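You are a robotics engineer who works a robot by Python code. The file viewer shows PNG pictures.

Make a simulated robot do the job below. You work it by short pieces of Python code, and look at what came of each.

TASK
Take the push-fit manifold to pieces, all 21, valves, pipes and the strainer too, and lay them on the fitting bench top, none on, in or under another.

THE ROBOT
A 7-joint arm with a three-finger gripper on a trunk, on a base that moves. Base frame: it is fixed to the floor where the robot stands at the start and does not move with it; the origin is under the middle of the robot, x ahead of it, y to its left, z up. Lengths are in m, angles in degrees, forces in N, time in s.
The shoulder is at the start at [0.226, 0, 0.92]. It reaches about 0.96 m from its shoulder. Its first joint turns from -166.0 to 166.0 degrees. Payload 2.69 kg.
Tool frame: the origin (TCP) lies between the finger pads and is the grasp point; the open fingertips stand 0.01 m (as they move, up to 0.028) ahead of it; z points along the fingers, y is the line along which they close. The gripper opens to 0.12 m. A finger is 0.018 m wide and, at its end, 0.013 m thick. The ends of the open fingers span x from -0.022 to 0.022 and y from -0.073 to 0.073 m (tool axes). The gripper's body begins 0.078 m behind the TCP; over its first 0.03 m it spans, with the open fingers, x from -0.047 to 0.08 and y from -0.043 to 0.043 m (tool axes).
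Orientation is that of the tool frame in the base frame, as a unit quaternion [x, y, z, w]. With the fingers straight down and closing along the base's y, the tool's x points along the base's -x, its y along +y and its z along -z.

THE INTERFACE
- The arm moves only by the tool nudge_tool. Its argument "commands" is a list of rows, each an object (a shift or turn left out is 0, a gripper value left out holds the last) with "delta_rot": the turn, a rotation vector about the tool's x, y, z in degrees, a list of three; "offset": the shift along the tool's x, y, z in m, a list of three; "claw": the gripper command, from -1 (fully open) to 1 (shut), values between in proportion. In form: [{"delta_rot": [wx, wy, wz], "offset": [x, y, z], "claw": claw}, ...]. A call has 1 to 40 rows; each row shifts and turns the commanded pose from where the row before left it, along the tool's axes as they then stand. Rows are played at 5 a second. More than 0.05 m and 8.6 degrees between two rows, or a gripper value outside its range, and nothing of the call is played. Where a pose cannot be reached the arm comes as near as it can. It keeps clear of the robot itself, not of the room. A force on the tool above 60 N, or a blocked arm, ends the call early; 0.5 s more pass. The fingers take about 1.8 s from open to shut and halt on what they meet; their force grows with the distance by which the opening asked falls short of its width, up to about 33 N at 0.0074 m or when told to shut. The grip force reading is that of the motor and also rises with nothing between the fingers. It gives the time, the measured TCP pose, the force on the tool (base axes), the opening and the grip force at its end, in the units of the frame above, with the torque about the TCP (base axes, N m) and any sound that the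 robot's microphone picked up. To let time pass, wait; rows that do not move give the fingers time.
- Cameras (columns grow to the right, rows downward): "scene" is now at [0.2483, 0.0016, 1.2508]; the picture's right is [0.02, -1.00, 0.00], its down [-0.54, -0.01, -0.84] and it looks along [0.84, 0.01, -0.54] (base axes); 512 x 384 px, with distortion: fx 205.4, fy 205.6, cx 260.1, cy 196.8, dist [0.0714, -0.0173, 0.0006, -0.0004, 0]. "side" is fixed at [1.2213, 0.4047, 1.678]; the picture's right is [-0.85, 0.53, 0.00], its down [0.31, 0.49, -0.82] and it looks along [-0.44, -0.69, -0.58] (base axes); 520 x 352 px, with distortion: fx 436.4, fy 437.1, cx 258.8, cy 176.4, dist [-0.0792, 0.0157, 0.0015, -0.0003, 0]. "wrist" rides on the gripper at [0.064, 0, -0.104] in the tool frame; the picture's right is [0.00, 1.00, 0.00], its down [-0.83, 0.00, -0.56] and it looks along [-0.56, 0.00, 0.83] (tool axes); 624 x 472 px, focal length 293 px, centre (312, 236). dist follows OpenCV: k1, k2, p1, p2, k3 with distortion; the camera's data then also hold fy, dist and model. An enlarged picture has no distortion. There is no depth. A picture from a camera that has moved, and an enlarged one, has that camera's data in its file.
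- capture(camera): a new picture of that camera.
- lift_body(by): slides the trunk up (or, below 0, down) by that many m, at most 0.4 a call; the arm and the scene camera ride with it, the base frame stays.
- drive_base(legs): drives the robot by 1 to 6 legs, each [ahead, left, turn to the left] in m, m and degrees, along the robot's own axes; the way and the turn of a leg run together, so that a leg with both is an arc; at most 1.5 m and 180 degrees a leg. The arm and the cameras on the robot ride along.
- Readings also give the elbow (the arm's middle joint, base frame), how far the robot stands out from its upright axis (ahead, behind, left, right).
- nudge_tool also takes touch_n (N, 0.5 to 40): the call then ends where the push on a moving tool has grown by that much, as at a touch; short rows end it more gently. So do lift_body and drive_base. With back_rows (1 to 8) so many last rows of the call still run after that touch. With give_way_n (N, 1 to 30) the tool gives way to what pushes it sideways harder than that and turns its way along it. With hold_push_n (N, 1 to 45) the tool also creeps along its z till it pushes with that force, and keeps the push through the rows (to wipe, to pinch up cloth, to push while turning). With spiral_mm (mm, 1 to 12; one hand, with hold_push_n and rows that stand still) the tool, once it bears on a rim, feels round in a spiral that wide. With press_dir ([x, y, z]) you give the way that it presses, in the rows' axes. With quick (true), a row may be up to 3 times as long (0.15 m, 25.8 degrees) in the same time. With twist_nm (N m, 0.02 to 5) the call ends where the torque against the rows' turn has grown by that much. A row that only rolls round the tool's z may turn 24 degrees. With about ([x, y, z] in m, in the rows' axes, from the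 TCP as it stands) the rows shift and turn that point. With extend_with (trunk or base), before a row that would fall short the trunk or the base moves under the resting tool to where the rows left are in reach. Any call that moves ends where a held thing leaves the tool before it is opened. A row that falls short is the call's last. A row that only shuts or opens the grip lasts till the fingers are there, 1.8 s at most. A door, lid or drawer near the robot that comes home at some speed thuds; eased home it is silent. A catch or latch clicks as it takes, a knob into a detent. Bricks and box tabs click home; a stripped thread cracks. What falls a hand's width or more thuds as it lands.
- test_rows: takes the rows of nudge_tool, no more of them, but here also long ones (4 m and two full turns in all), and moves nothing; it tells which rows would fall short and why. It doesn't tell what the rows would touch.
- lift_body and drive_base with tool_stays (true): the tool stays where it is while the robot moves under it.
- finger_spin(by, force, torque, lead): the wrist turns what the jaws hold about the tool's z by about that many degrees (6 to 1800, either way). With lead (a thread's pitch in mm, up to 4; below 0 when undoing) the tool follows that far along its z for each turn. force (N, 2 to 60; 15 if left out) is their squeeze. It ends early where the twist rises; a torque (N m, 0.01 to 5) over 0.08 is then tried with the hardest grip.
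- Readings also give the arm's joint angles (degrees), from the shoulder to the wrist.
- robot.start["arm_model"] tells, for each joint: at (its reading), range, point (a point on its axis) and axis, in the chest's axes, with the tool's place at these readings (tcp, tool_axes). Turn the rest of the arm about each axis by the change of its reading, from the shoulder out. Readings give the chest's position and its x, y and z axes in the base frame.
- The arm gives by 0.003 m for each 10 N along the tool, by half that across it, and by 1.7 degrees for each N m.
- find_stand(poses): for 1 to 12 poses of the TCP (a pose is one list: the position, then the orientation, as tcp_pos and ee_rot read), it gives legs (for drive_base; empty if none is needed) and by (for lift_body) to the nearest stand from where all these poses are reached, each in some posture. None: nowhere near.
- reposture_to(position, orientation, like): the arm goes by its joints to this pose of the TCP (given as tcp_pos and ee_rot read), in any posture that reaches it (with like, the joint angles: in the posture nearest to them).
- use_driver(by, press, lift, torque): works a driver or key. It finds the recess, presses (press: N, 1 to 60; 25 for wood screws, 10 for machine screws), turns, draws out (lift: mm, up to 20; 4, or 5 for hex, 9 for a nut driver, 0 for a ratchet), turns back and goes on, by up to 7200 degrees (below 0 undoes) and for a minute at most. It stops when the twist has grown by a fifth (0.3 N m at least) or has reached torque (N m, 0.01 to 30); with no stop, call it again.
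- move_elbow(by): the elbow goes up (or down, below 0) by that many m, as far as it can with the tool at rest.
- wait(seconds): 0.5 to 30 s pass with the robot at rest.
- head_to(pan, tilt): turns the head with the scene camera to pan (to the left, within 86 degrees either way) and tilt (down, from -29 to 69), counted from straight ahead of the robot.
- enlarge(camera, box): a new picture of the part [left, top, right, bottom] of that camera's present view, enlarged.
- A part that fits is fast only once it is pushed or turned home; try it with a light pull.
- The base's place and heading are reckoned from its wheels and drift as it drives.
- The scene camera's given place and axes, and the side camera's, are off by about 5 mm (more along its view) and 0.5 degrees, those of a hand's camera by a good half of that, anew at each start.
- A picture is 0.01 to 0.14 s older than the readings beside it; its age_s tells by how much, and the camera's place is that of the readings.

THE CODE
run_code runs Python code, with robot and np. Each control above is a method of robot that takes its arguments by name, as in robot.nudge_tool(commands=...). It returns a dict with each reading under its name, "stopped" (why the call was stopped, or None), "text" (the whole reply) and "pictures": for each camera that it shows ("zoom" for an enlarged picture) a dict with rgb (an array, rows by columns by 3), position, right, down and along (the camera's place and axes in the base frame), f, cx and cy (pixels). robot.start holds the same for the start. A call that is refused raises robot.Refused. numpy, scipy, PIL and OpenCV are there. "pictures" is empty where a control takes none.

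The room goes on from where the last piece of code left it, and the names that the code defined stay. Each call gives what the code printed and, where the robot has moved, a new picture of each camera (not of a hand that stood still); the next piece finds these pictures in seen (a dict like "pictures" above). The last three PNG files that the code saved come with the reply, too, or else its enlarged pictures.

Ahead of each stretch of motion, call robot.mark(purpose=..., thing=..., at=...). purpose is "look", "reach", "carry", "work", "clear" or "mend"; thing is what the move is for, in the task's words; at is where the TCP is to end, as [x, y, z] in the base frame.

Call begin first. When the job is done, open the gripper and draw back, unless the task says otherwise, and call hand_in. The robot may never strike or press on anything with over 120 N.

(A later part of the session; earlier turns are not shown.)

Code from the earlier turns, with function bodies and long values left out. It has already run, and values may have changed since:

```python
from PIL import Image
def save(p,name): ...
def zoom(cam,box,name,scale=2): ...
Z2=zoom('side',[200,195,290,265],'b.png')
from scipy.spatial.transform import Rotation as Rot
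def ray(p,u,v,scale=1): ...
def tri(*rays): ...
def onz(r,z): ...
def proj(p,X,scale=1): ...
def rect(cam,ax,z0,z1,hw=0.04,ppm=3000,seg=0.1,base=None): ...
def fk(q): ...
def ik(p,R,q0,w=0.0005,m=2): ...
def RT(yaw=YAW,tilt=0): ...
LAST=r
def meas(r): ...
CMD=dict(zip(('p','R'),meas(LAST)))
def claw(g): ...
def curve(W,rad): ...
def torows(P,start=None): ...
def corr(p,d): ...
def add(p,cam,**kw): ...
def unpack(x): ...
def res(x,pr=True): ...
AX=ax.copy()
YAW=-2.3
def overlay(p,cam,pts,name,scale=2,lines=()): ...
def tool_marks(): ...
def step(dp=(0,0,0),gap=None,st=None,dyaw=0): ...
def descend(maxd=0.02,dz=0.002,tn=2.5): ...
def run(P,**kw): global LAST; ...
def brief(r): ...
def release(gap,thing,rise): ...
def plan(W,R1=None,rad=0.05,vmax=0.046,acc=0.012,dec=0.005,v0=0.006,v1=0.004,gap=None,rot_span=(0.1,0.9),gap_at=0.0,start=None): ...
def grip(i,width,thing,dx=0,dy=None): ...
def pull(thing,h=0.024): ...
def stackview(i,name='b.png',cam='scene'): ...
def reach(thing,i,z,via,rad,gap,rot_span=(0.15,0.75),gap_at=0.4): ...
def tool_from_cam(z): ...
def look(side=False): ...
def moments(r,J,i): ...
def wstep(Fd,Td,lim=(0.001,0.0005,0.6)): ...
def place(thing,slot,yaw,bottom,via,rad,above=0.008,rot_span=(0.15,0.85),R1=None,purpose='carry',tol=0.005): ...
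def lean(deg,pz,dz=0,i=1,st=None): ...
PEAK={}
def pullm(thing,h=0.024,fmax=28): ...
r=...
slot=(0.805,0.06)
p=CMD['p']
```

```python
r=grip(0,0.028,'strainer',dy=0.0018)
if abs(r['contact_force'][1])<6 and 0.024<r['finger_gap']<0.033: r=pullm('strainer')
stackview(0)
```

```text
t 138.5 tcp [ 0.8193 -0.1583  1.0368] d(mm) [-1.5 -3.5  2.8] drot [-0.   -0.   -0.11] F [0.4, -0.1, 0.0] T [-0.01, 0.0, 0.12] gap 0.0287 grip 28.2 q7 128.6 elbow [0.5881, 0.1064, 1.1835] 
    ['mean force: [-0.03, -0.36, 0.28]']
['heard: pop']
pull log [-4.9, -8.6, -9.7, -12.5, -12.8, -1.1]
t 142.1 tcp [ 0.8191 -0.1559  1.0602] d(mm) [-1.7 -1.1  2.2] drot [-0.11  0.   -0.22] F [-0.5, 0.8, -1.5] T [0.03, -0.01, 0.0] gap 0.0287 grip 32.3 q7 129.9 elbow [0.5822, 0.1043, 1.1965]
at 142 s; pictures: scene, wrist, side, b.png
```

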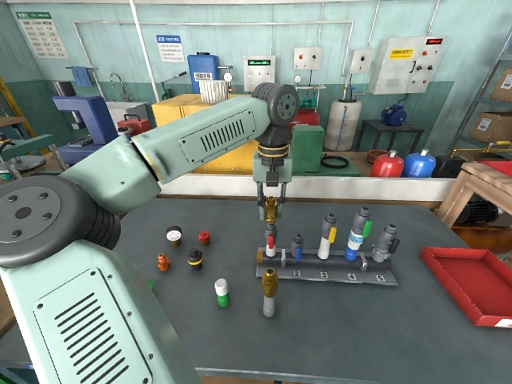

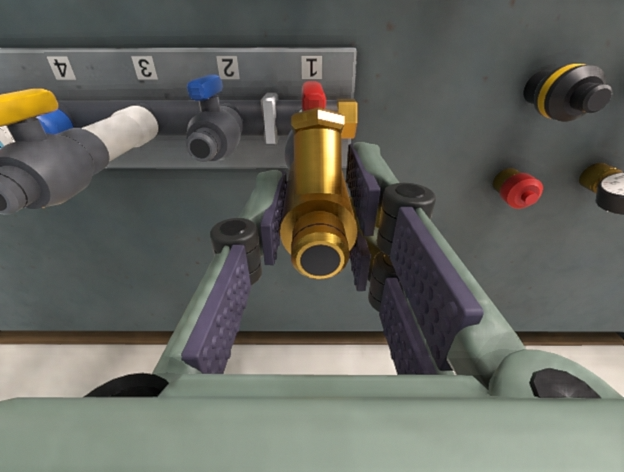

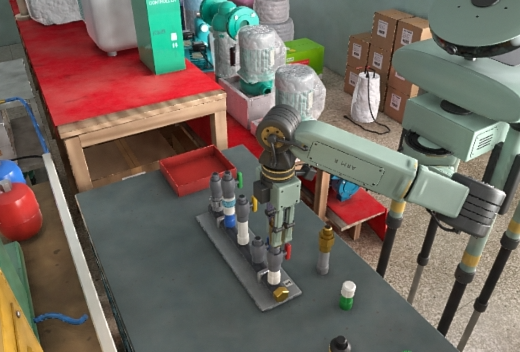

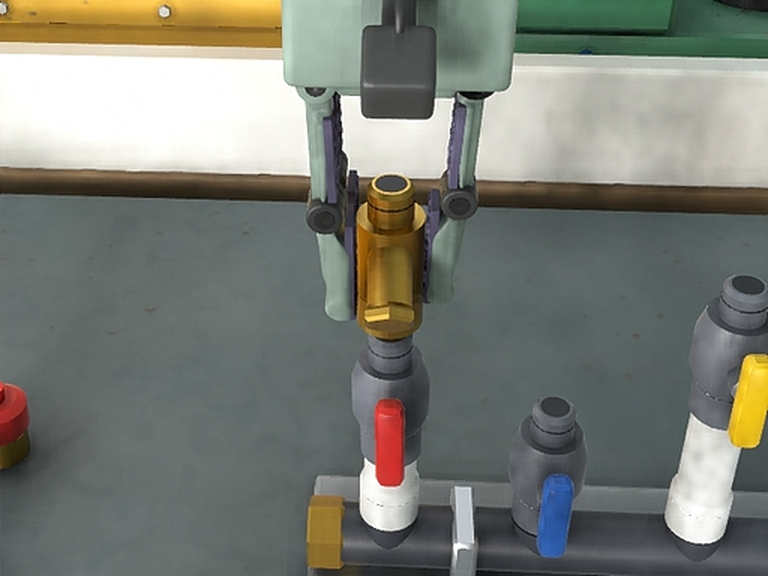

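```python
p=CMD['p']; slot=(0.97,-0.035)
place('strainer',slot,5,0.989,[[p[0],p[1],1.075],[0.92,-0.075,1.05],[*slot,0.97]],[0.012,0.05,0.05])
release(0.05,'strainer',0.07)
p=CMD['p']
reach('green-handled valve',3,1.034,[[p[0],p[1],1.01],[0.85,-0.27,1.108],[*AX[3],1.105]],[0.05,0.06,0.03],0.055)
look()
```

```text
t 144.6 tcp [ 0.9695 -0.0338  0.9062] d(mm) [-0.5  1.2  2.4] drot [-0.01  0.23  0.16] F [-1.1, 0.2, -0.8] T [0.01, 0.01, 0.0] gap 0.0287 grip 32.7 q7 147.8 elbow [0.6363, 0.0998, 1.1039] 
t 146.5 tcp [ 0.9697 -0.0357  0.8952] d(mm) [-0.3 -0.7  0. ] drot [-0.    0.11  0.16] F [-0.6, 0.2, 0.1] T [0.04, -0.02, -0.01] gap 0.0287 grip 32.8 q7 147.4 elbow [0.6381, 0.0972, 1.0972] STOP stopped in row 7: the force on the tool changed by as much as was aske
touch height error mm -0.6
t 147.5 tcp [ 0.9697 -0.0357  0.8952] d(mm) [-0.3 -0.7  0. ] drot [-0.    0.11  0.16] F [0.5, 0.4, 0.7] T [-0.01, 0.0, 0.01] gap 0.0497 grip 0.0 q7 147.4 elbow [0.6345, 0.1008, 1.0987] 
    ['mean force: [-0.14, -0.26, -0.05]']
t 151.8 tcp [ 0.8108 -0.3827  1.0348] d(mm) [-0.6 -0.4  0.8] drot [ 0.11 -0.   -0.22] F [0.5, 0.4, -0.6] T [0.02, -0.05, -0.01] gap 0.0543 grip 0.0 q7 107.8 elbow [0.6872, -0.0516, 1.1887]
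at 152 s; pictures: scene, wrist, side, a.png, b.png
```

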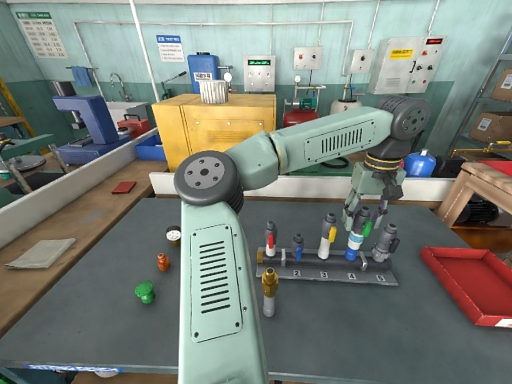

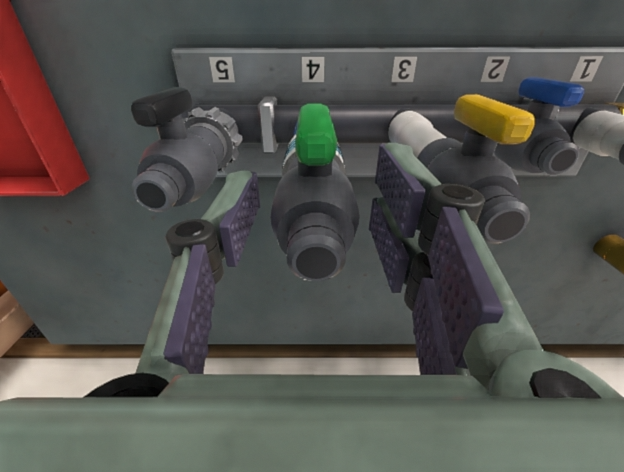

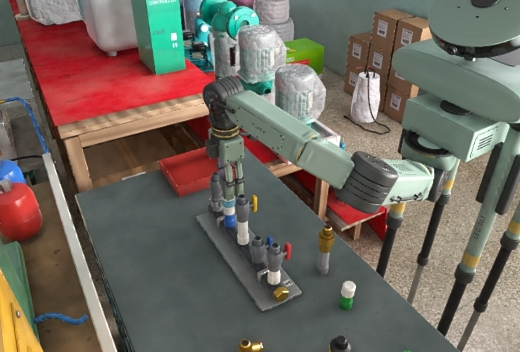

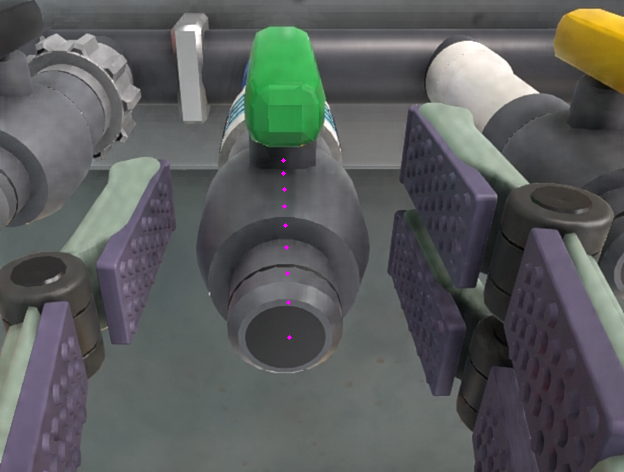

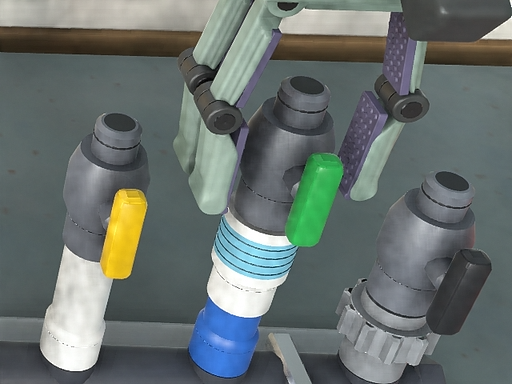

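```python
r=grip(3,0.034,'green-handled valve',dy=-0.0005)
if abs(r['contact_force'][1])<6 and 0.030<r['finger_gap']<0.039: r=pullm('green-handled valve')
stackview(3)
```

```text
t 153.3 tcp [ 0.811  -0.3819  1.0362] d(mm) [-0.4  0.9  2.2] drot [ 0.23 -0.   -0.22] F [-0.5, 0.2, 0.2] T [0.03, 0.01, 0.03] gap 0.0348 grip 32.9 q7 107.8 elbow [0.6875, -0.0515, 1.1871] 
    ['mean force: [-0.06, 0.43, -0.11]']
['heard: pop']
pull log [-3.9, -8.8, -10.2, -12.3, -11.5, -12.2, -12.5, -12.4, -11.1, -4.2, -2.3]
t 159.5 tcp [ 0.8092 -0.3824  1.0612] d(mm) [-2.2  0.4  3.2] drot [-0.11  0.12 -0.22] F [0.0, 0.7, -0.3] T [0.03, 0.03, -0.02] gap 0.0348 grip 33.1 q7 108.4 elbow [0.6831, -0.0562, 1.1981]
at 160 s; pictures: scene, wrist, side, b.png
```

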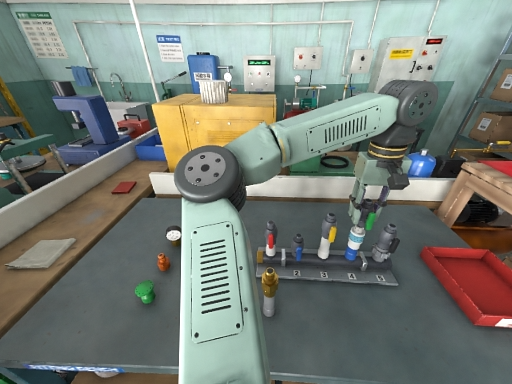

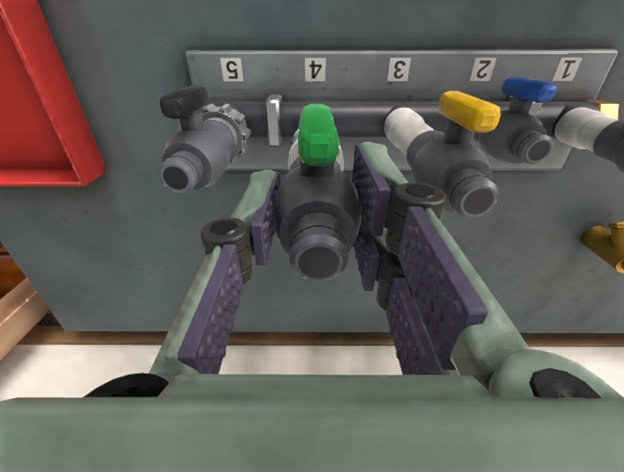

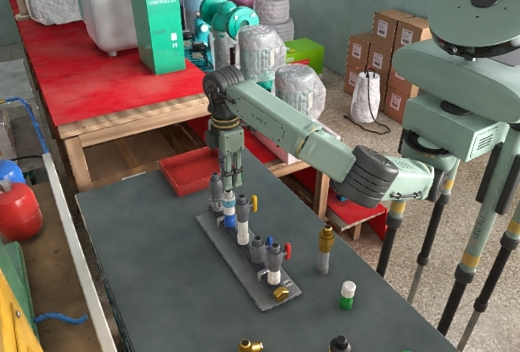

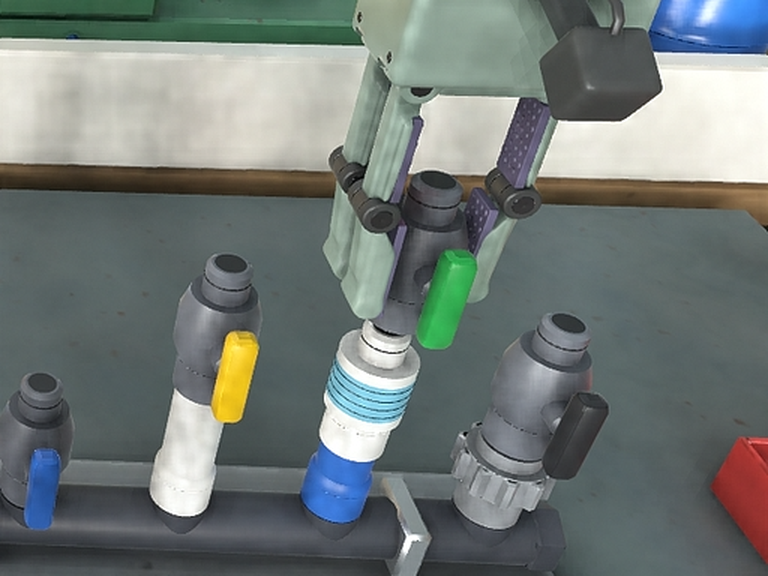

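```python
Zn=robot.enlarge(camera='side',box=[200,195,290,265])['pictures']['zoom']
a=Z2['rgb'][0:260,60:300]; b=Zn['rgb'][0:260,60:300]
g=np.stack([a.mean(2),b.mean(2),b.mean(2)],2).astype(np.uint8)
Image.fromarray(np.hstack([a,b,g])).resize((1800,650),Image.LANCZOS).save('a.png')
z=zoom('scene',[335,215,405,275],'b.png')
```

```text
at 160 s; pictures: a.png, b.png
```

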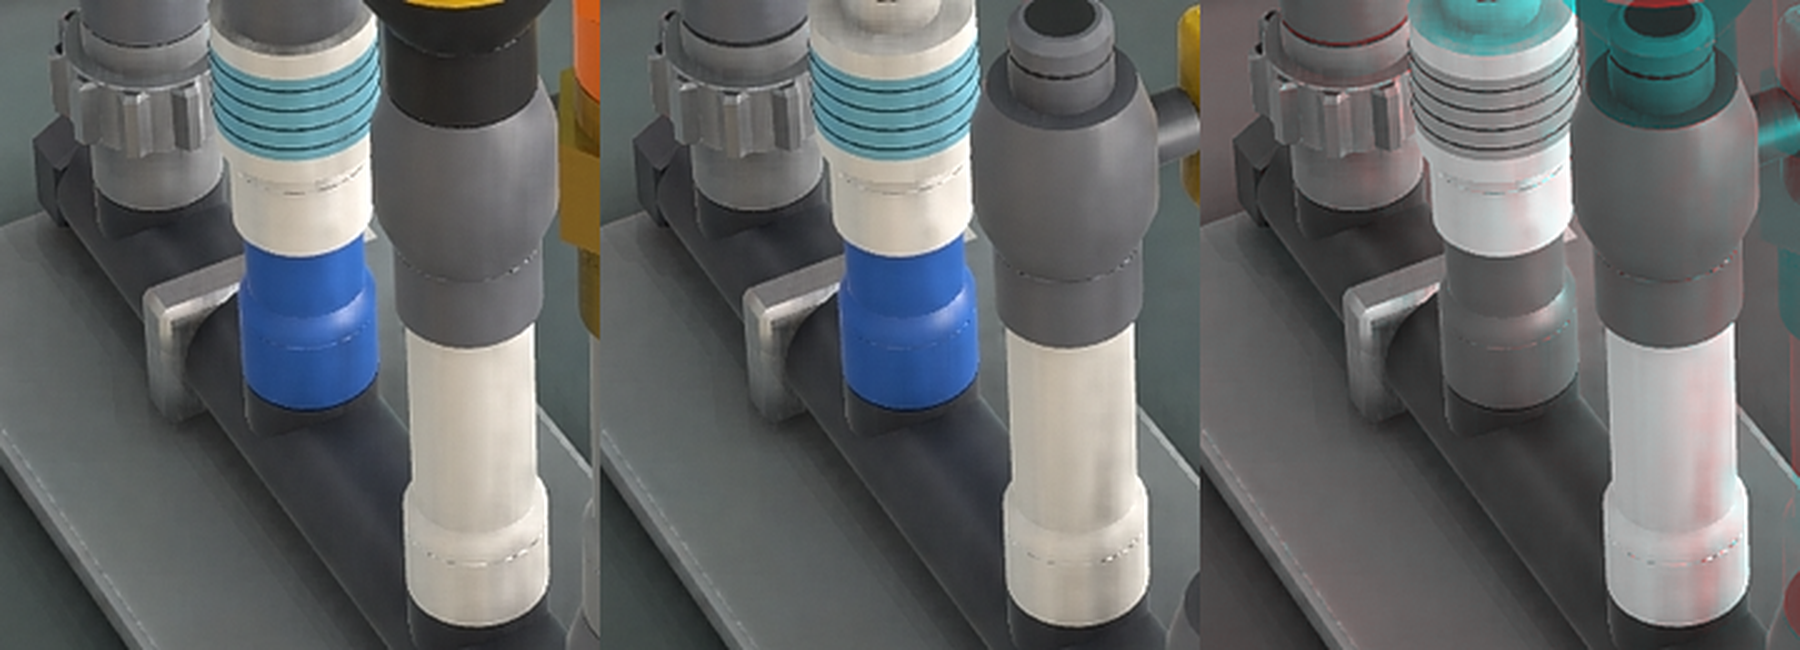

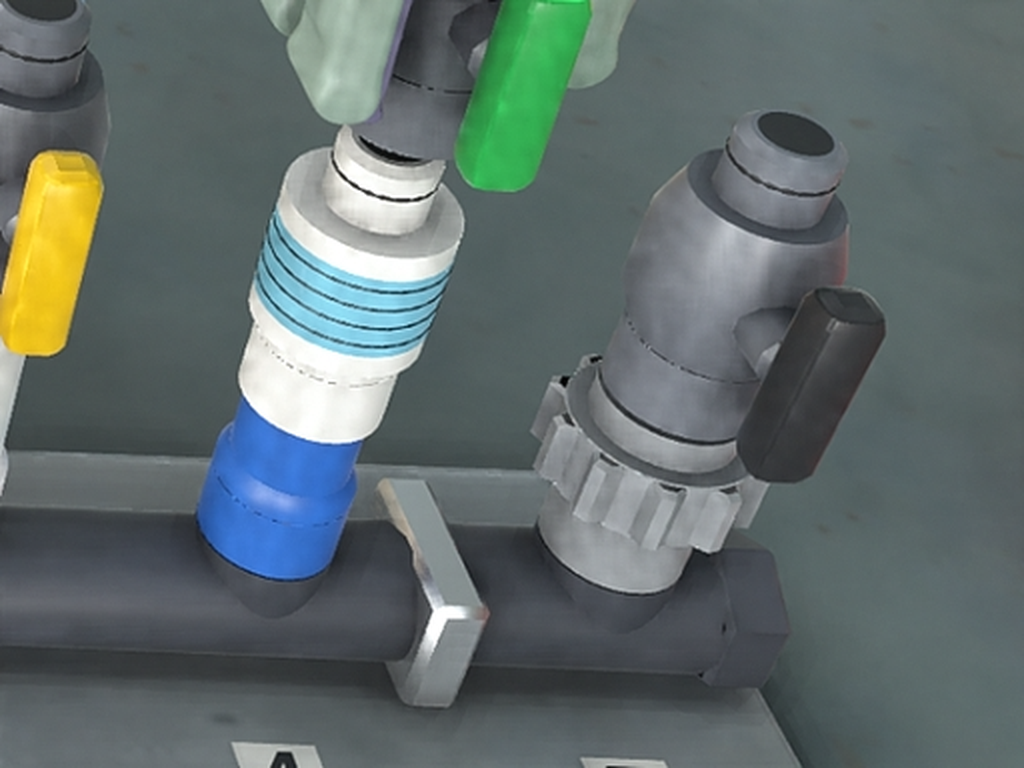

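```python
p=CMD['p']; slot=(0.88,-0.035)
place('green-handled valve',slot,0,0.990,[[p[0],p[1],1.103],[0.855,-0.16,1.10],[*slot,1.0]],[0.025,0.06,0.06])
release(0.054,'green-handled valve',0.07)
p=CMD['p']
reach('yellow-handled valve',2,1.010,[[p[0],p[1],1.02],[0.84,-0.19,1.085],[*AX[2],1.082]],[0.055,0.06,0.03],0.054)
look()
```

```text
t 163.1 tcp [ 0.8777 -0.0344  0.9008] d(mm) [-2.3  0.6 -1.4] drot [-0.23 -0.11 -0.23] F [0.2, 1.3, -0.4] T [0.0, 0.01, 0.0] gap 0.0348 grip 32.6 q7 142.9 elbow [0.5735, 0.1569, 1.089] 
t 164.8 tcp [ 0.8803 -0.0362  0.8938] d(mm) [ 0.3 -1.2  0. ] drot [-0.23 -0.11 -0.23] F [0.4, 1.3, 0.5] T [0.0, -0.02, 0.0] gap 0.0348 grip 32.9 q7 142.6 elbow [0.5743, 0.1548, 1.0861] STOP stopped in row 6: the force on the tool changed by as much as was aske
touch height error mm -0.4
t 165.5 tcp [ 0.8803 -0.0362  0.8938] d(mm) [ 0.3 -1.2  0. ] drot [-0.23 -0.11 -0.23] F [-0.1, 0.3, 0.6] T [0.01, 0.02, -0.02] gap 0.0536 grip 0.1 q7 142.6 elbow [0.5743, 0.1548, 1.0861] 
    ['mean force: [-0.13, -0.17, 0.37]']
t 169.4 tcp [ 0.8119 -0.3063  1.0107] d(mm) [-2.6  0.8  0.7] drot [-0.22  0.35  0.12] F [-0.5, -0.5, -0.4] T [0.03, 0.04, 0.02] gap 0.0536 grip 0.2 q7 112.2 elbow [0.6614, 0.0173, 1.1816]
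at 169 s; pictures: scene, wrist, side, a.png, b.png
```

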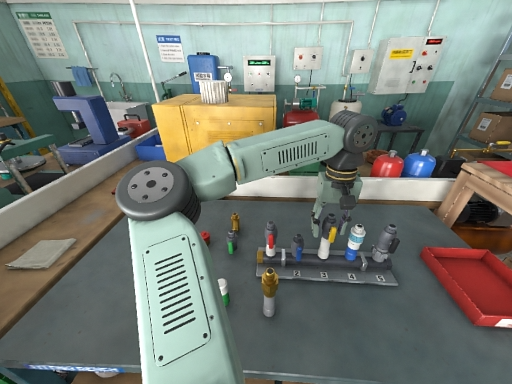

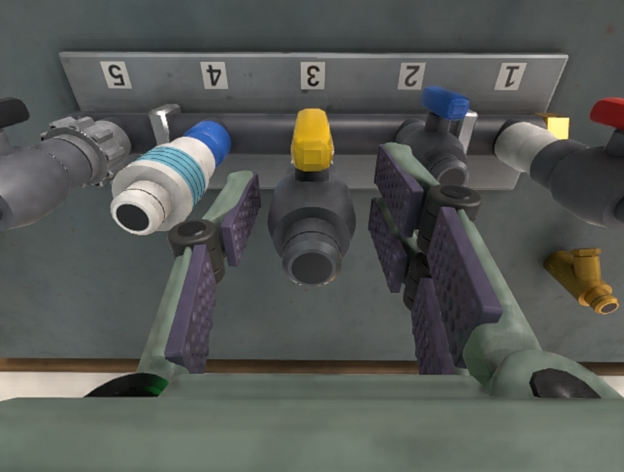

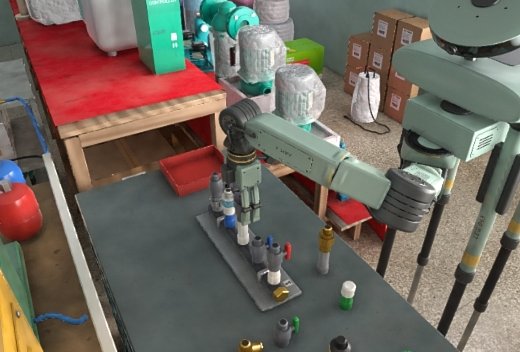

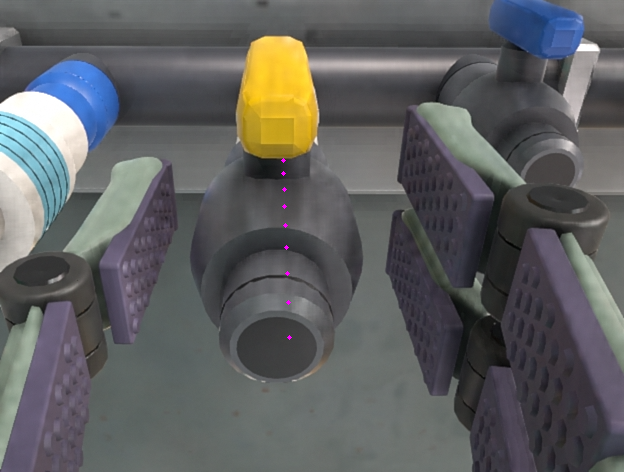

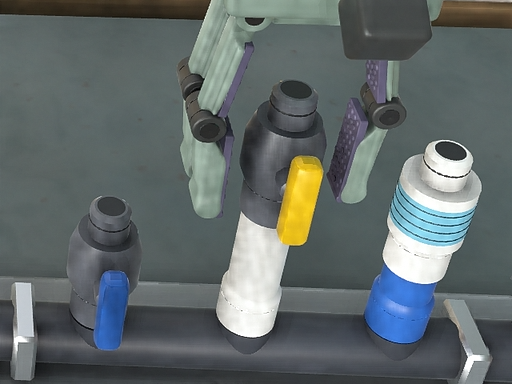

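```python
r=grip(2,0.034,'yellow-handled valve',dx=0.0015,dy=-0.0018)
if abs(r['contact_force'][1])<6 and 0.030<r['finger_gap']<0.039: r=pullm('yellow-handled valve')
stackview(2)
```

```text
t 170.2 tcp [ 0.8151 -0.3091  1.0102] d(mm) [-0.9 -0.2  0.2] drot [-0.34  0.35  0.12] F [-0.6, 0.5, 0.1] T [-0.02, 0.01, 0.07] gap 0.0349 grip 26.1 q7 112.2 elbow [0.6627, 0.0158, 1.183] 
    ['mean force: [-0.01, 0.24, 0.07]']
['heard: pop']
pull log [-4.3, -7.9, -7.6, -11.2, -12.1, 0.7]
t 173.7 tcp [ 0.8167 -0.3098  1.0353] d(mm) [ 0.7 -0.9  1.3] drot [-0.22  0.23  0.12] F [-0.6, -0.2, -1.1] T [-0.03, 0.04, -0.01] gap 0.0349 grip 33.1 q7 113.6 elbow [0.6617, 0.006, 1.1955]
at 174 s; pictures: scene, wrist, side, b.png
```

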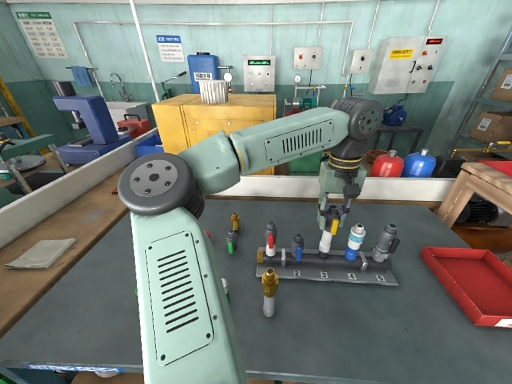

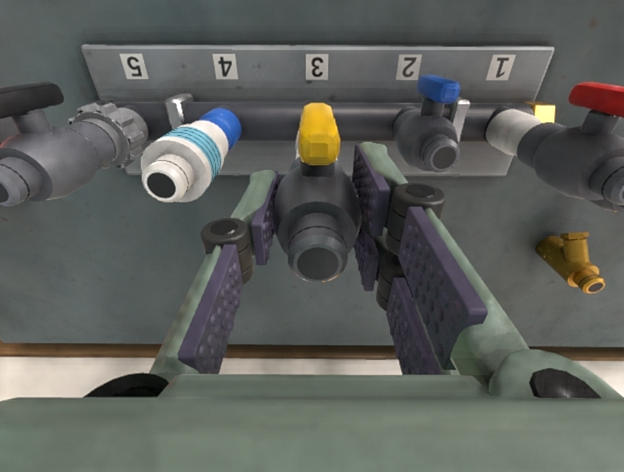

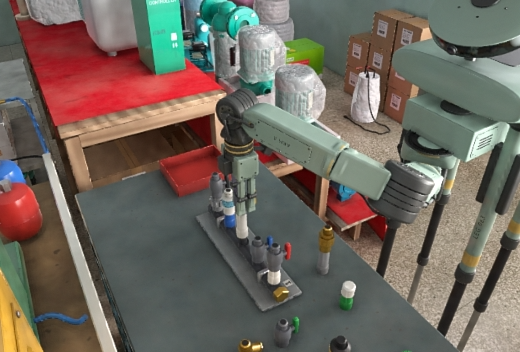

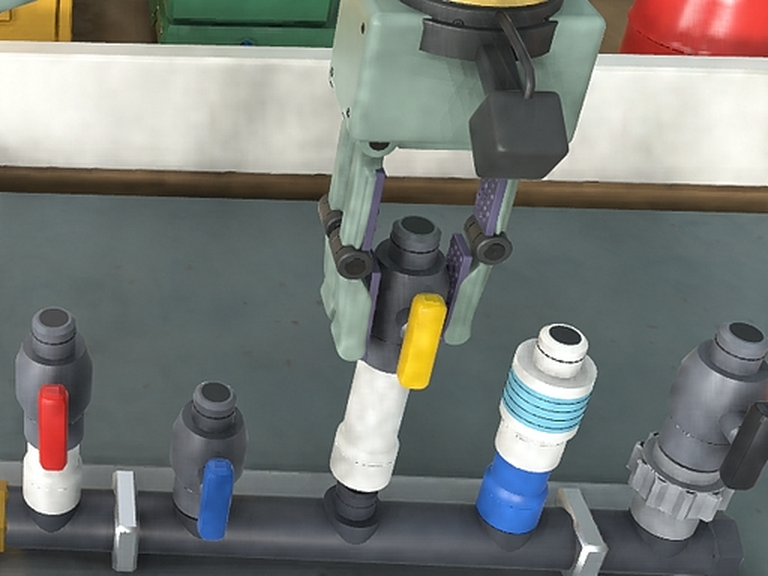

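```python
robot.mark(purpose='mend',thing='push the white pipe with the yellow valve back on the header',at=[*AX[2],1.010])
r=run([step([-0.0008*u,0.0008*u,-d]) for u,d in ((0.5,0.005),(1,0.011),(1,0.017),(1,0.021),(1,0.024),(1,0.0255))],touch_n=6)
if 'snap' not in r['text']:
    for k in range(3):
        r=run([step([0,0,-0.001])])
        if 'snap' in r['text'] or r['contact_force'][2]>8: break
JC=[0.899,0.974]
robot.mark(purpose='work',thing='lean the yellow-handled valve to bind the pipe below it',at=[AX[2][0],AX[2][1]+0.012,1.01])
for k in range(10):
    r=run([lean(1.0,0.897,0.0005,i=2)]); print('      M',moments(r,JC,2))
    if r['contact_force'][1]<-6.5 or 'heard' in r['text']: break
print(np.degrees(Rot.from_matrix(CMD['R']@RT(YAW).T).as_rotvec()))
z=zoom('scene',[285,195,365,265],'b.png')
```

```text
t 175.1 tcp [ 0.8156 -0.3077  1.0246] d(mm) [0.3 0.5 0. ] drot [-0.22  0.23  0.12] F [0.1, -0.3, -1.4] T [-0.04, 0.0, -0.01] gap 0.0349 grip 32.3 q7 113.1 elbow [0.6616, 0.0135, 1.1855] STOP stopped in row 4: the force on the tool changed by as much as was aske
t 175.5 tcp [ 0.814  -0.3079  1.0228] d(mm) [-1.3  0.3 -0.8] drot [-0.22  0.23  0.12] F [-0.2, -0.5, -0.3] T [-0.08, -0.06, 0.01] gap 0.0349 grip 33.5 q7 112.9 elbow [0.6616, 0.0135, 1.1855] 
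t 175.9 tcp [ 0.8142 -0.3081  1.022 ] d(mm) [-1.1  0.1 -0.6] drot [-0.11  0.23  0.12] F [-0.5, -0.2, -1.0] T [0.07, -0.02, 0.0] gap 0.0349 grip 33.0 q7 112.8 elbow [0.6598, 0.0134, 1.1867] 
t 176.4 tcp [ 0.8149 -0.3081  1.0204] d(mm) [-0.4  0.1 -1.2] drot [-0.11  0.23  0.12] F [0.1, 0.0, -1.0] T [-0.01, 0.01, 0.02] gap 0.0349 grip 32.6 q7 112.8 elbow [0.6613, 0.017, 1.1902] 
t 176.9 tcp [ 0.8125 -0.3058  1.0209] d(mm) [-2.8  0.2 -1.2] drot [-0.37  0.26  0.12] F [0.2, 0.6, -1.1] T [-0.01, -0.1, 0.01] gap 0.0349 grip 32.7 q7 112.9 elbow [0.6591, 0.0175, 1.1854] 
      M [[-0.08, -0.08], [-0.04, -0.09]]
t 177.4 tcp [ 0.8136 -0.3028  1.0218] d(mm) [-1.7  1.  -0.7] drot [-0.29  0.05  0.12] F [0.1, 0.6, -1.1] T [0.04, 0.03, 0.04] gap 0.0349 grip 32.6 q7 113.1 elbow [0.661, 0.0205, 1.1835] 
      M [[-0.03, 0.04], [0.01, 0.03]]
t 178.1 tcp [ 0.8145 -0.3005  1.022 ] d(mm) [-0.8  1.1 -1. ] drot [-0.32  0.3  -0.  ] F [-1.0, -1.4, -2.0] T [-0.08, 0.05, -0.02] gap 0.0349 grip 33.0 q7 113.6 elbow [0.6577, 0.0295, 1.1802] 
      M [[0.09, -0.07], [-0.01, 0.0]]
t 178.8 tcp [ 0.8146 -0.2988  1.0226] d(mm) [-0.7  0.6 -0.8] drot [-0.01  0.08  0.  ] F [1.0, 0.3, 0.2] T [-0.03, -0.09, 0.02] gap 0.0349 grip 32.8 q7 113.8 elbow [0.6561, 0.0309, 1.1816] 
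      M [[-0.07, 0.03], [-0.04, -0.04]]
t 179.5 tcp [ 0.8141 -0.2968  1.0235] d(mm) [-1.2  0.4 -0.2] drot [0.07 0.22 0.11] F [0.2, -0.3, 0.0] T [-0.01, -0.07, -0.02] gap 0.0349 grip 32.9 q7 113.8 elbow [0.6526, 0.0355, 1.1771] 
      M [[0.03, -0.05], [0.0, -0.06]]
t 180.0 tcp [ 0.813  -0.2955  1.0238] d(mm) [-2.3 -0.5 -0.2] drot [0.04 0.25 0.22] F [0.4, -0.1, -0.5] T [0.01, -0.05, 0.01] gap 0.0349 grip 32.6 q7 114.1 elbow [0.652, 0.0444, 1.1743] 
      M [[0.02, -0.0], [0.01, -0.03]]
t 180.5 tcp [ 0.8144 -0.293   1.024 ] d(mm) [-0.9 -0.2 -0.3] drot [0.01 0.26 0.1 ] F [0.1, 1.0, -0.3] T [-0.01, -0.02, 0.0] gap 0.0349 grip 32.9 q7 114.4 elbow [0.6489, 0.0453, 1.1718] 
      M [[-0.14, -0.01], [-0.06, -0.01]]
t 181.0 tcp [ 0.8135 -0.29    1.0229] d(mm) [-1.8  0.6 -1.6] drot [ 0.09  0.16 -0.01] F [0.3, -0.2, -1.0] T [-0.01, 0.01, 0.03] gap 0.0349 grip 32.8 q7 114.7 elbow [0.6453, 0.0508, 1.1659] 
      M [[0.01, 0.05], [-0.0, 0.02]]
t 181.5 tcp [ 0.8133 -0.2878  1.0221] d(mm) [-2.   0.5 -2.6] drot [0.06 0.19 0.1 ] F [-0.4, 0.1, -1.2] T [0.0, 0.03, 0.01] gap 0.0349 grip 32.6 q7 115.1 elbow [0.6486, 0.0535, 1.1652] 
      M [[-0.01, -0.02], [-0.0, 0.01]]
t 182.2 tcp [ 0.8147 -0.2865  1.0241] d(mm) [-0.6 -0.4 -0.8] drot [-0.09  0.21  0.1 ] F [0.4, -0.2, -0.2] T [0.03, 0.0, 0.0] gap 0.0349 grip 32.6 q7 115.5 elbow [0.6442, 0.0596, 1.1623] 
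      M [[0.06, 0.05], [0.04, 0.02]]
[-10.   0.   0.]
at 182 s; pictures: scene, wrist, side, b.png
```

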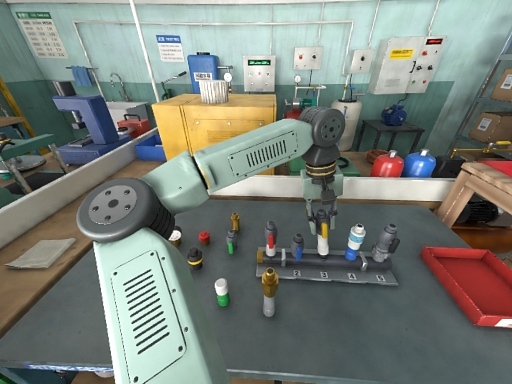

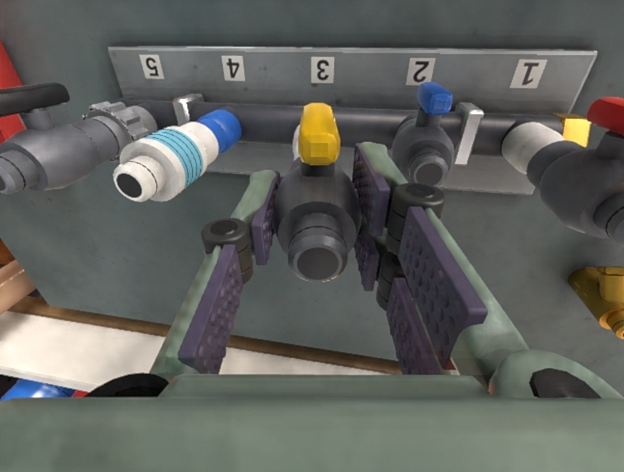

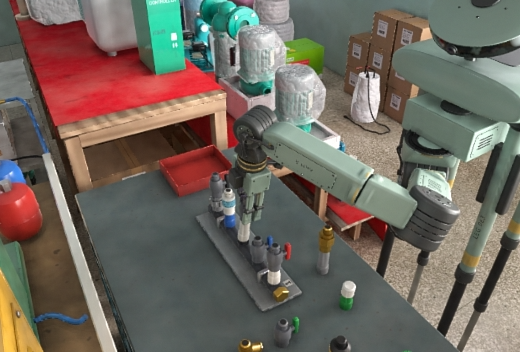

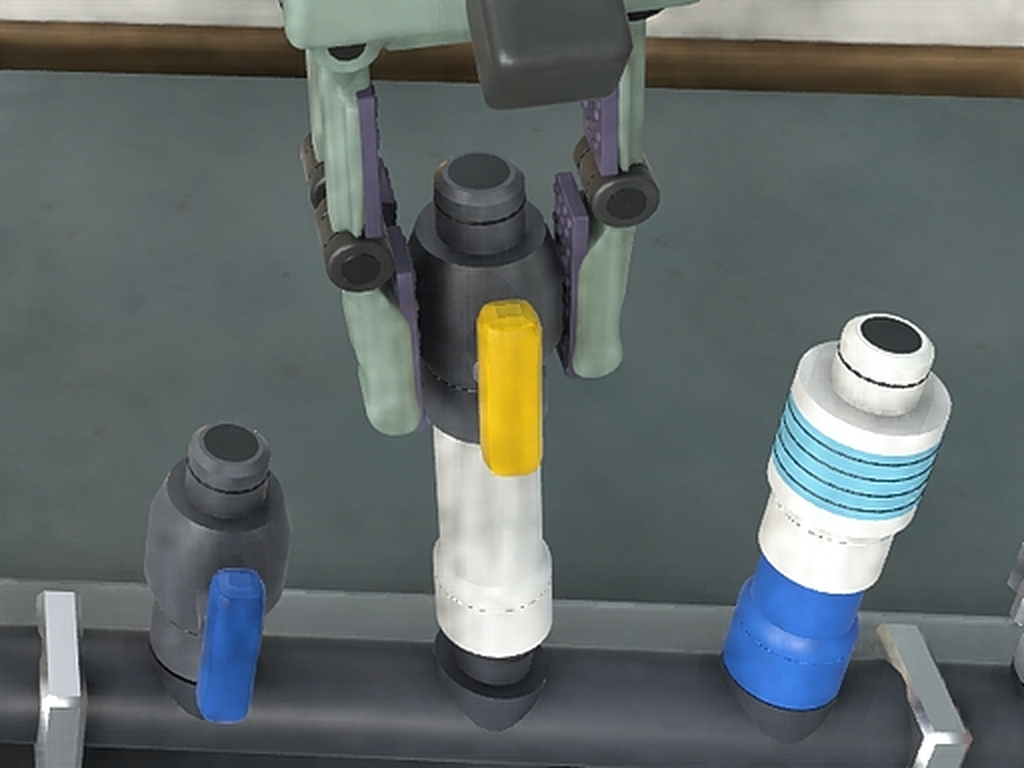

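```python
robot.mark(purpose='mend',thing='straighten the white pipe and push it home on the header',at=[*AX[2],1.010])
P=[]; st=dict(CMD)
for k in range(4):
    st=lean(-2.5,0.897,-0.0012,i=2,st=st); P.append(st)
for k in range(6):
    st=step([0,0,-0.002],st=st); P.append(st)
print(P[3]['p'],P[-1]['p'])
r=run(P,touch_n=14)
z=zoom('scene',[285,195,365,265],'b.png')
```

```text
[ 0.8153 -0.3083  1.0218] [ 0.8153 -0.3083  1.0098]
t 184.5 tcp [ 0.8143 -0.3082  1.0104] d(mm) [-1.   0.1  0.6] drot [-0.46  0.01  0.01] F [2.0, 3.3, 5.2] T [0.08, -0.03, -0.01] gap 0.0349 grip 32.9 q7 112.3 elbow [0.6631, 0.0162, 1.1828] 
    ['heard: snap']
at 185 s; pictures: scene, wrist, side, b.png
```

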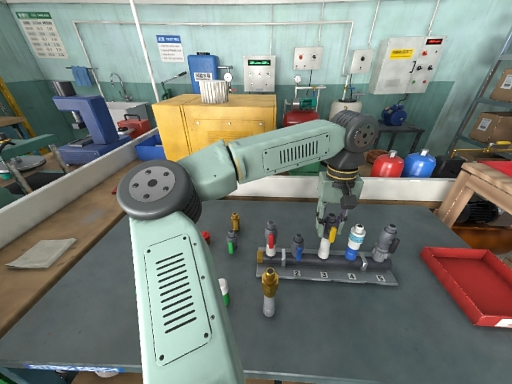

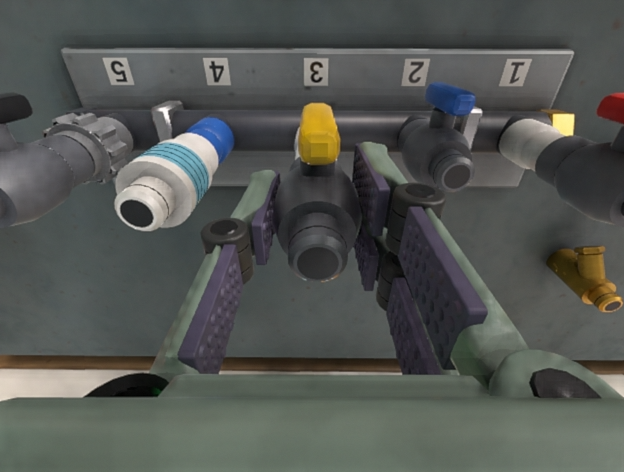

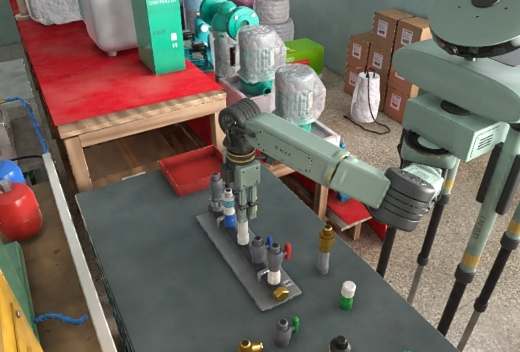

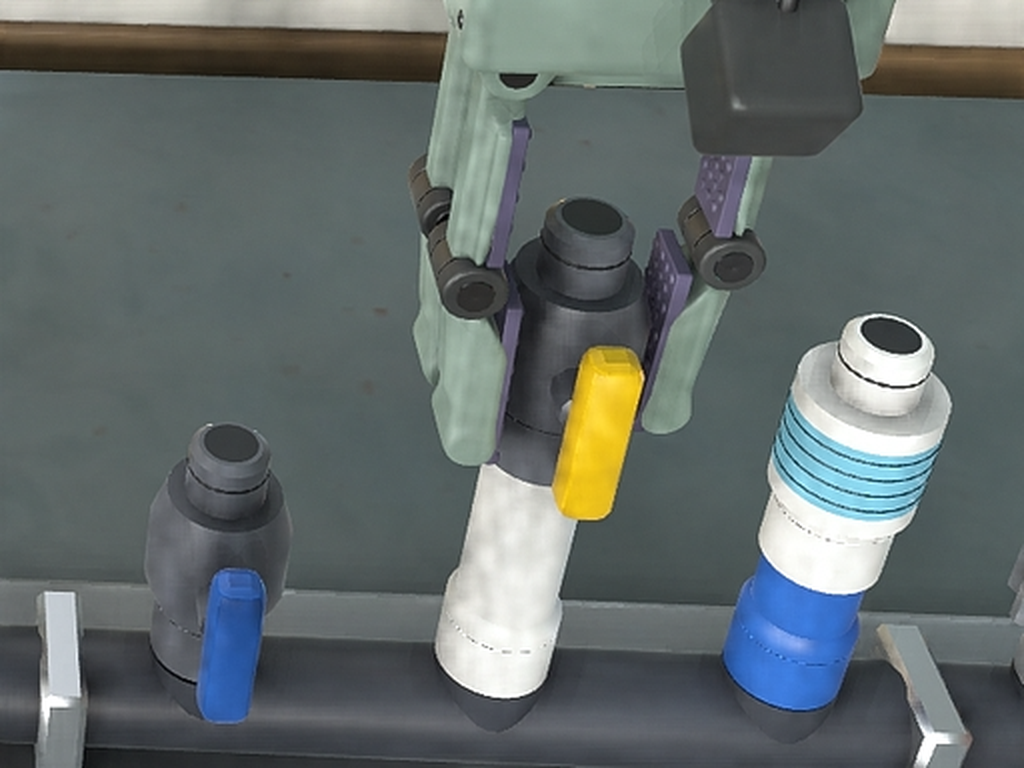

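```python
robot.mark(purpose='work',thing='lean the yellow-handled valve to bind the pipe below it',at=[AX[2][0],AX[2][1]+0.012,1.01])
for k in range(8):
    r=run([lean(1.0,0.897,0.0005,i=2)]); print('      M',moments(r,JC,2))
    if r['contact_force'][1]<-6.5 or 'heard' in r['text']: break
print(np.degrees(Rot.from_matrix(CMD['R']@RT(YAW).T).as_rotvec()))
z=zoom('scene',[285,195,365,265],'b.png')
```

```text
t 185.0 tcp [ 0.8131 -0.3071  1.0107] d(mm) [-2.2 -0.7  0.4] drot [-0.38 -0.31  0.13] F [3.7, -0.9, 1.0] T [0.04, -0.07, -0.01] gap 0.0349 grip 32.6 q7 112.3 elbow [0.6622, 0.0177, 1.1794] 
      M [[0.14, 0.34], [0.07, 0.07]]
t 185.5 tcp [ 0.815  -0.3062  1.0105] d(mm) [-0.3 -1.8 -0.2] drot [-0.29 -0.07  0.12] F [3.6, -2.9, 2.3] T [0.0, -0.21, -0.05] gap 0.0349 grip 32.9 q7 112.5 elbow [0.6605, 0.0258, 1.1772] 
      M [[0.32, 0.19], [0.11, -0.08]]
t 186.0 tcp [ 0.8131 -0.3049  1.0105] d(mm) [-2.2 -2.5 -0.7] drot [-0.45 -0.27  0.13] F [4.8, -6.5, 2.3] T [0.0, -0.12, -0.02] gap 0.0349 grip 32.3 q7 112.6 elbow [0.6585, 0.0274, 1.1749] 
      M [[0.72, 0.42], [0.24, 0.06]]
t 186.6 tcp [ 0.8139 -0.3047  1.0112] d(mm) [-1.4 -4.3 -0.4] drot [-0.59 -0.25  0.01] F [2.7, -9.0, 2.3] T [-0.05, -0.17, 0.02] gap 0.0349 grip 32.4 q7 112.8 elbow [0.6577, 0.0345, 1.1744] 
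      M [[0.96, 0.13], [0.28, -0.07]]
[-4.  0.  0.]
at 187 s; pictures: scene, wrist, side, b.png
```

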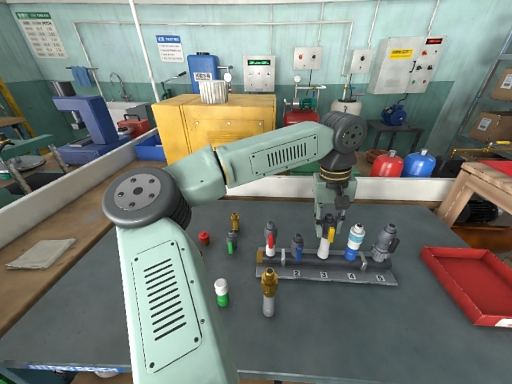

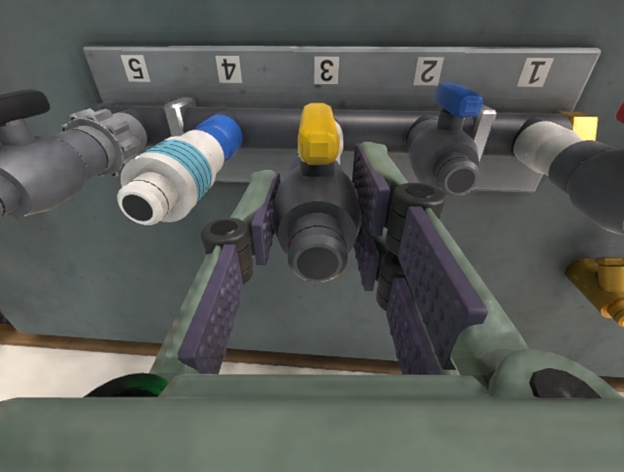

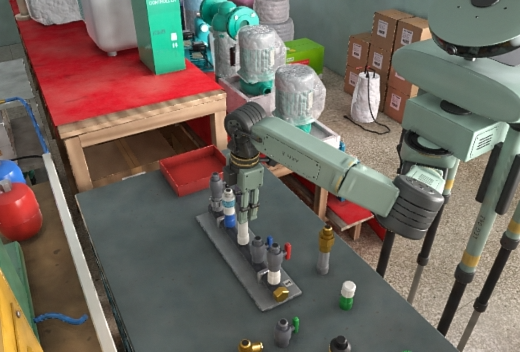

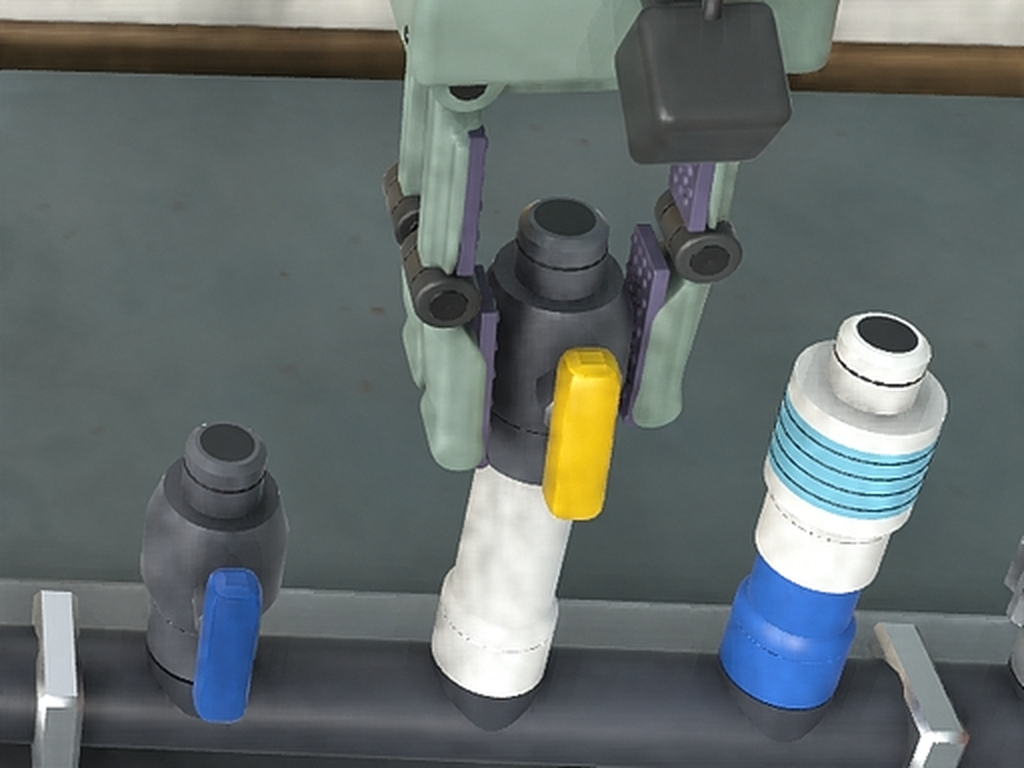

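```python
robot.mark(purpose='work',thing='pull the yellow-handled valve off the white pipe',at=[AX[2][0],AX[2][1]+0.005,1.02])
for k in range(14):
    r=run([step([0,0,0.0012 if r['contact_force'][2]>-7 else 0.0007])]); print('      M',moments(r,JC,2))
    if 'heard' in r['text'] or r['stopped'] or r['contact_force'][2]<-26: break
z=zoom('scene',[285,195,365,265],'b.png')
```

```text
t 186.9 tcp [ 0.8139 -0.3045  1.0112] d(mm) [-1.4 -4.1 -1.6] drot [-0.59 -0.25  0.01] F [5.1, -11.0, -0.9] T [-0.16, -0.12, 0.0] gap 0.0349 grip 32.8 q7 112.9 elbow [0.6557, 0.0344, 1.1722] 
      M [[1.07, 0.45], [0.25, 0.07]]
t 187.3 tcp [ 0.814  -0.3045  1.0112] d(mm) [-1.3 -4.1 -2.8] drot [-0.7  -0.13  0.01] F [4.0, -11.7, -5.6] T [-0.16, -0.12, 0.03] gap 0.0349 grip 33.1 q7 113.0 elbow [0.6557, 0.0344, 1.1722] 
      M [[1.15, 0.33], [0.28, 0.03]]
t 187.6 tcp [ 0.814  -0.3044  1.0113] d(mm) [-1.3 -4.  -3.9] drot [-0.82 -0.02  0.01] F [4.6, -11.6, -6.6] T [-0.21, -0.13, 0.02] gap 0.0349 grip 32.6 q7 113.0 elbow [0.656, 0.0335, 1.172] 
      M [[1.09, 0.39], [0.22, 0.04]]
t 187.9 tcp [ 0.8141 -0.3044  1.0113] d(mm) [-1.2 -4.  -5.1] drot [-0.82 -0.02  0.01] F [3.3, -12.3, -9.5] T [-0.26, -0.05, -0.01] gap 0.0349 grip 33.2 q7 113.0 elbow [0.656, 0.0335, 1.172] 
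      M [[1.12, 0.32], [0.2, 0.07]]
t 188.2 tcp [ 0.8141 -0.3044  1.0113] d(mm) [-1.2 -4.  -5.8] drot [-0.81  0.1   0.  ] F [4.5, -11.9, -10.5] T [-0.26, -0.1, 0.01] gap 0.0349 grip 33.2 q7 113.1 elbow [0.656, 0.0335, 1.172] 
      M [[1.08, 0.41], [0.18, 0.07]]
t 188.9 tcp [ 0.813  -0.2983  1.0166] d(mm) [-2.3  2.1 -1.2] drot [-0.35  0.32  0.11] F [-0.3, 0.0, -1.0] T [-0.04, -0.02, -0.01] gap 0.0349 grip 32.4 q7 113.3 elbow [0.6557, 0.0372, 1.1758] 
    ['heard: pop']
      M [[-0.04, -0.06], [-0.04, -0.03]]
at 189 s; pictures: scene, wrist, side, b.png
```

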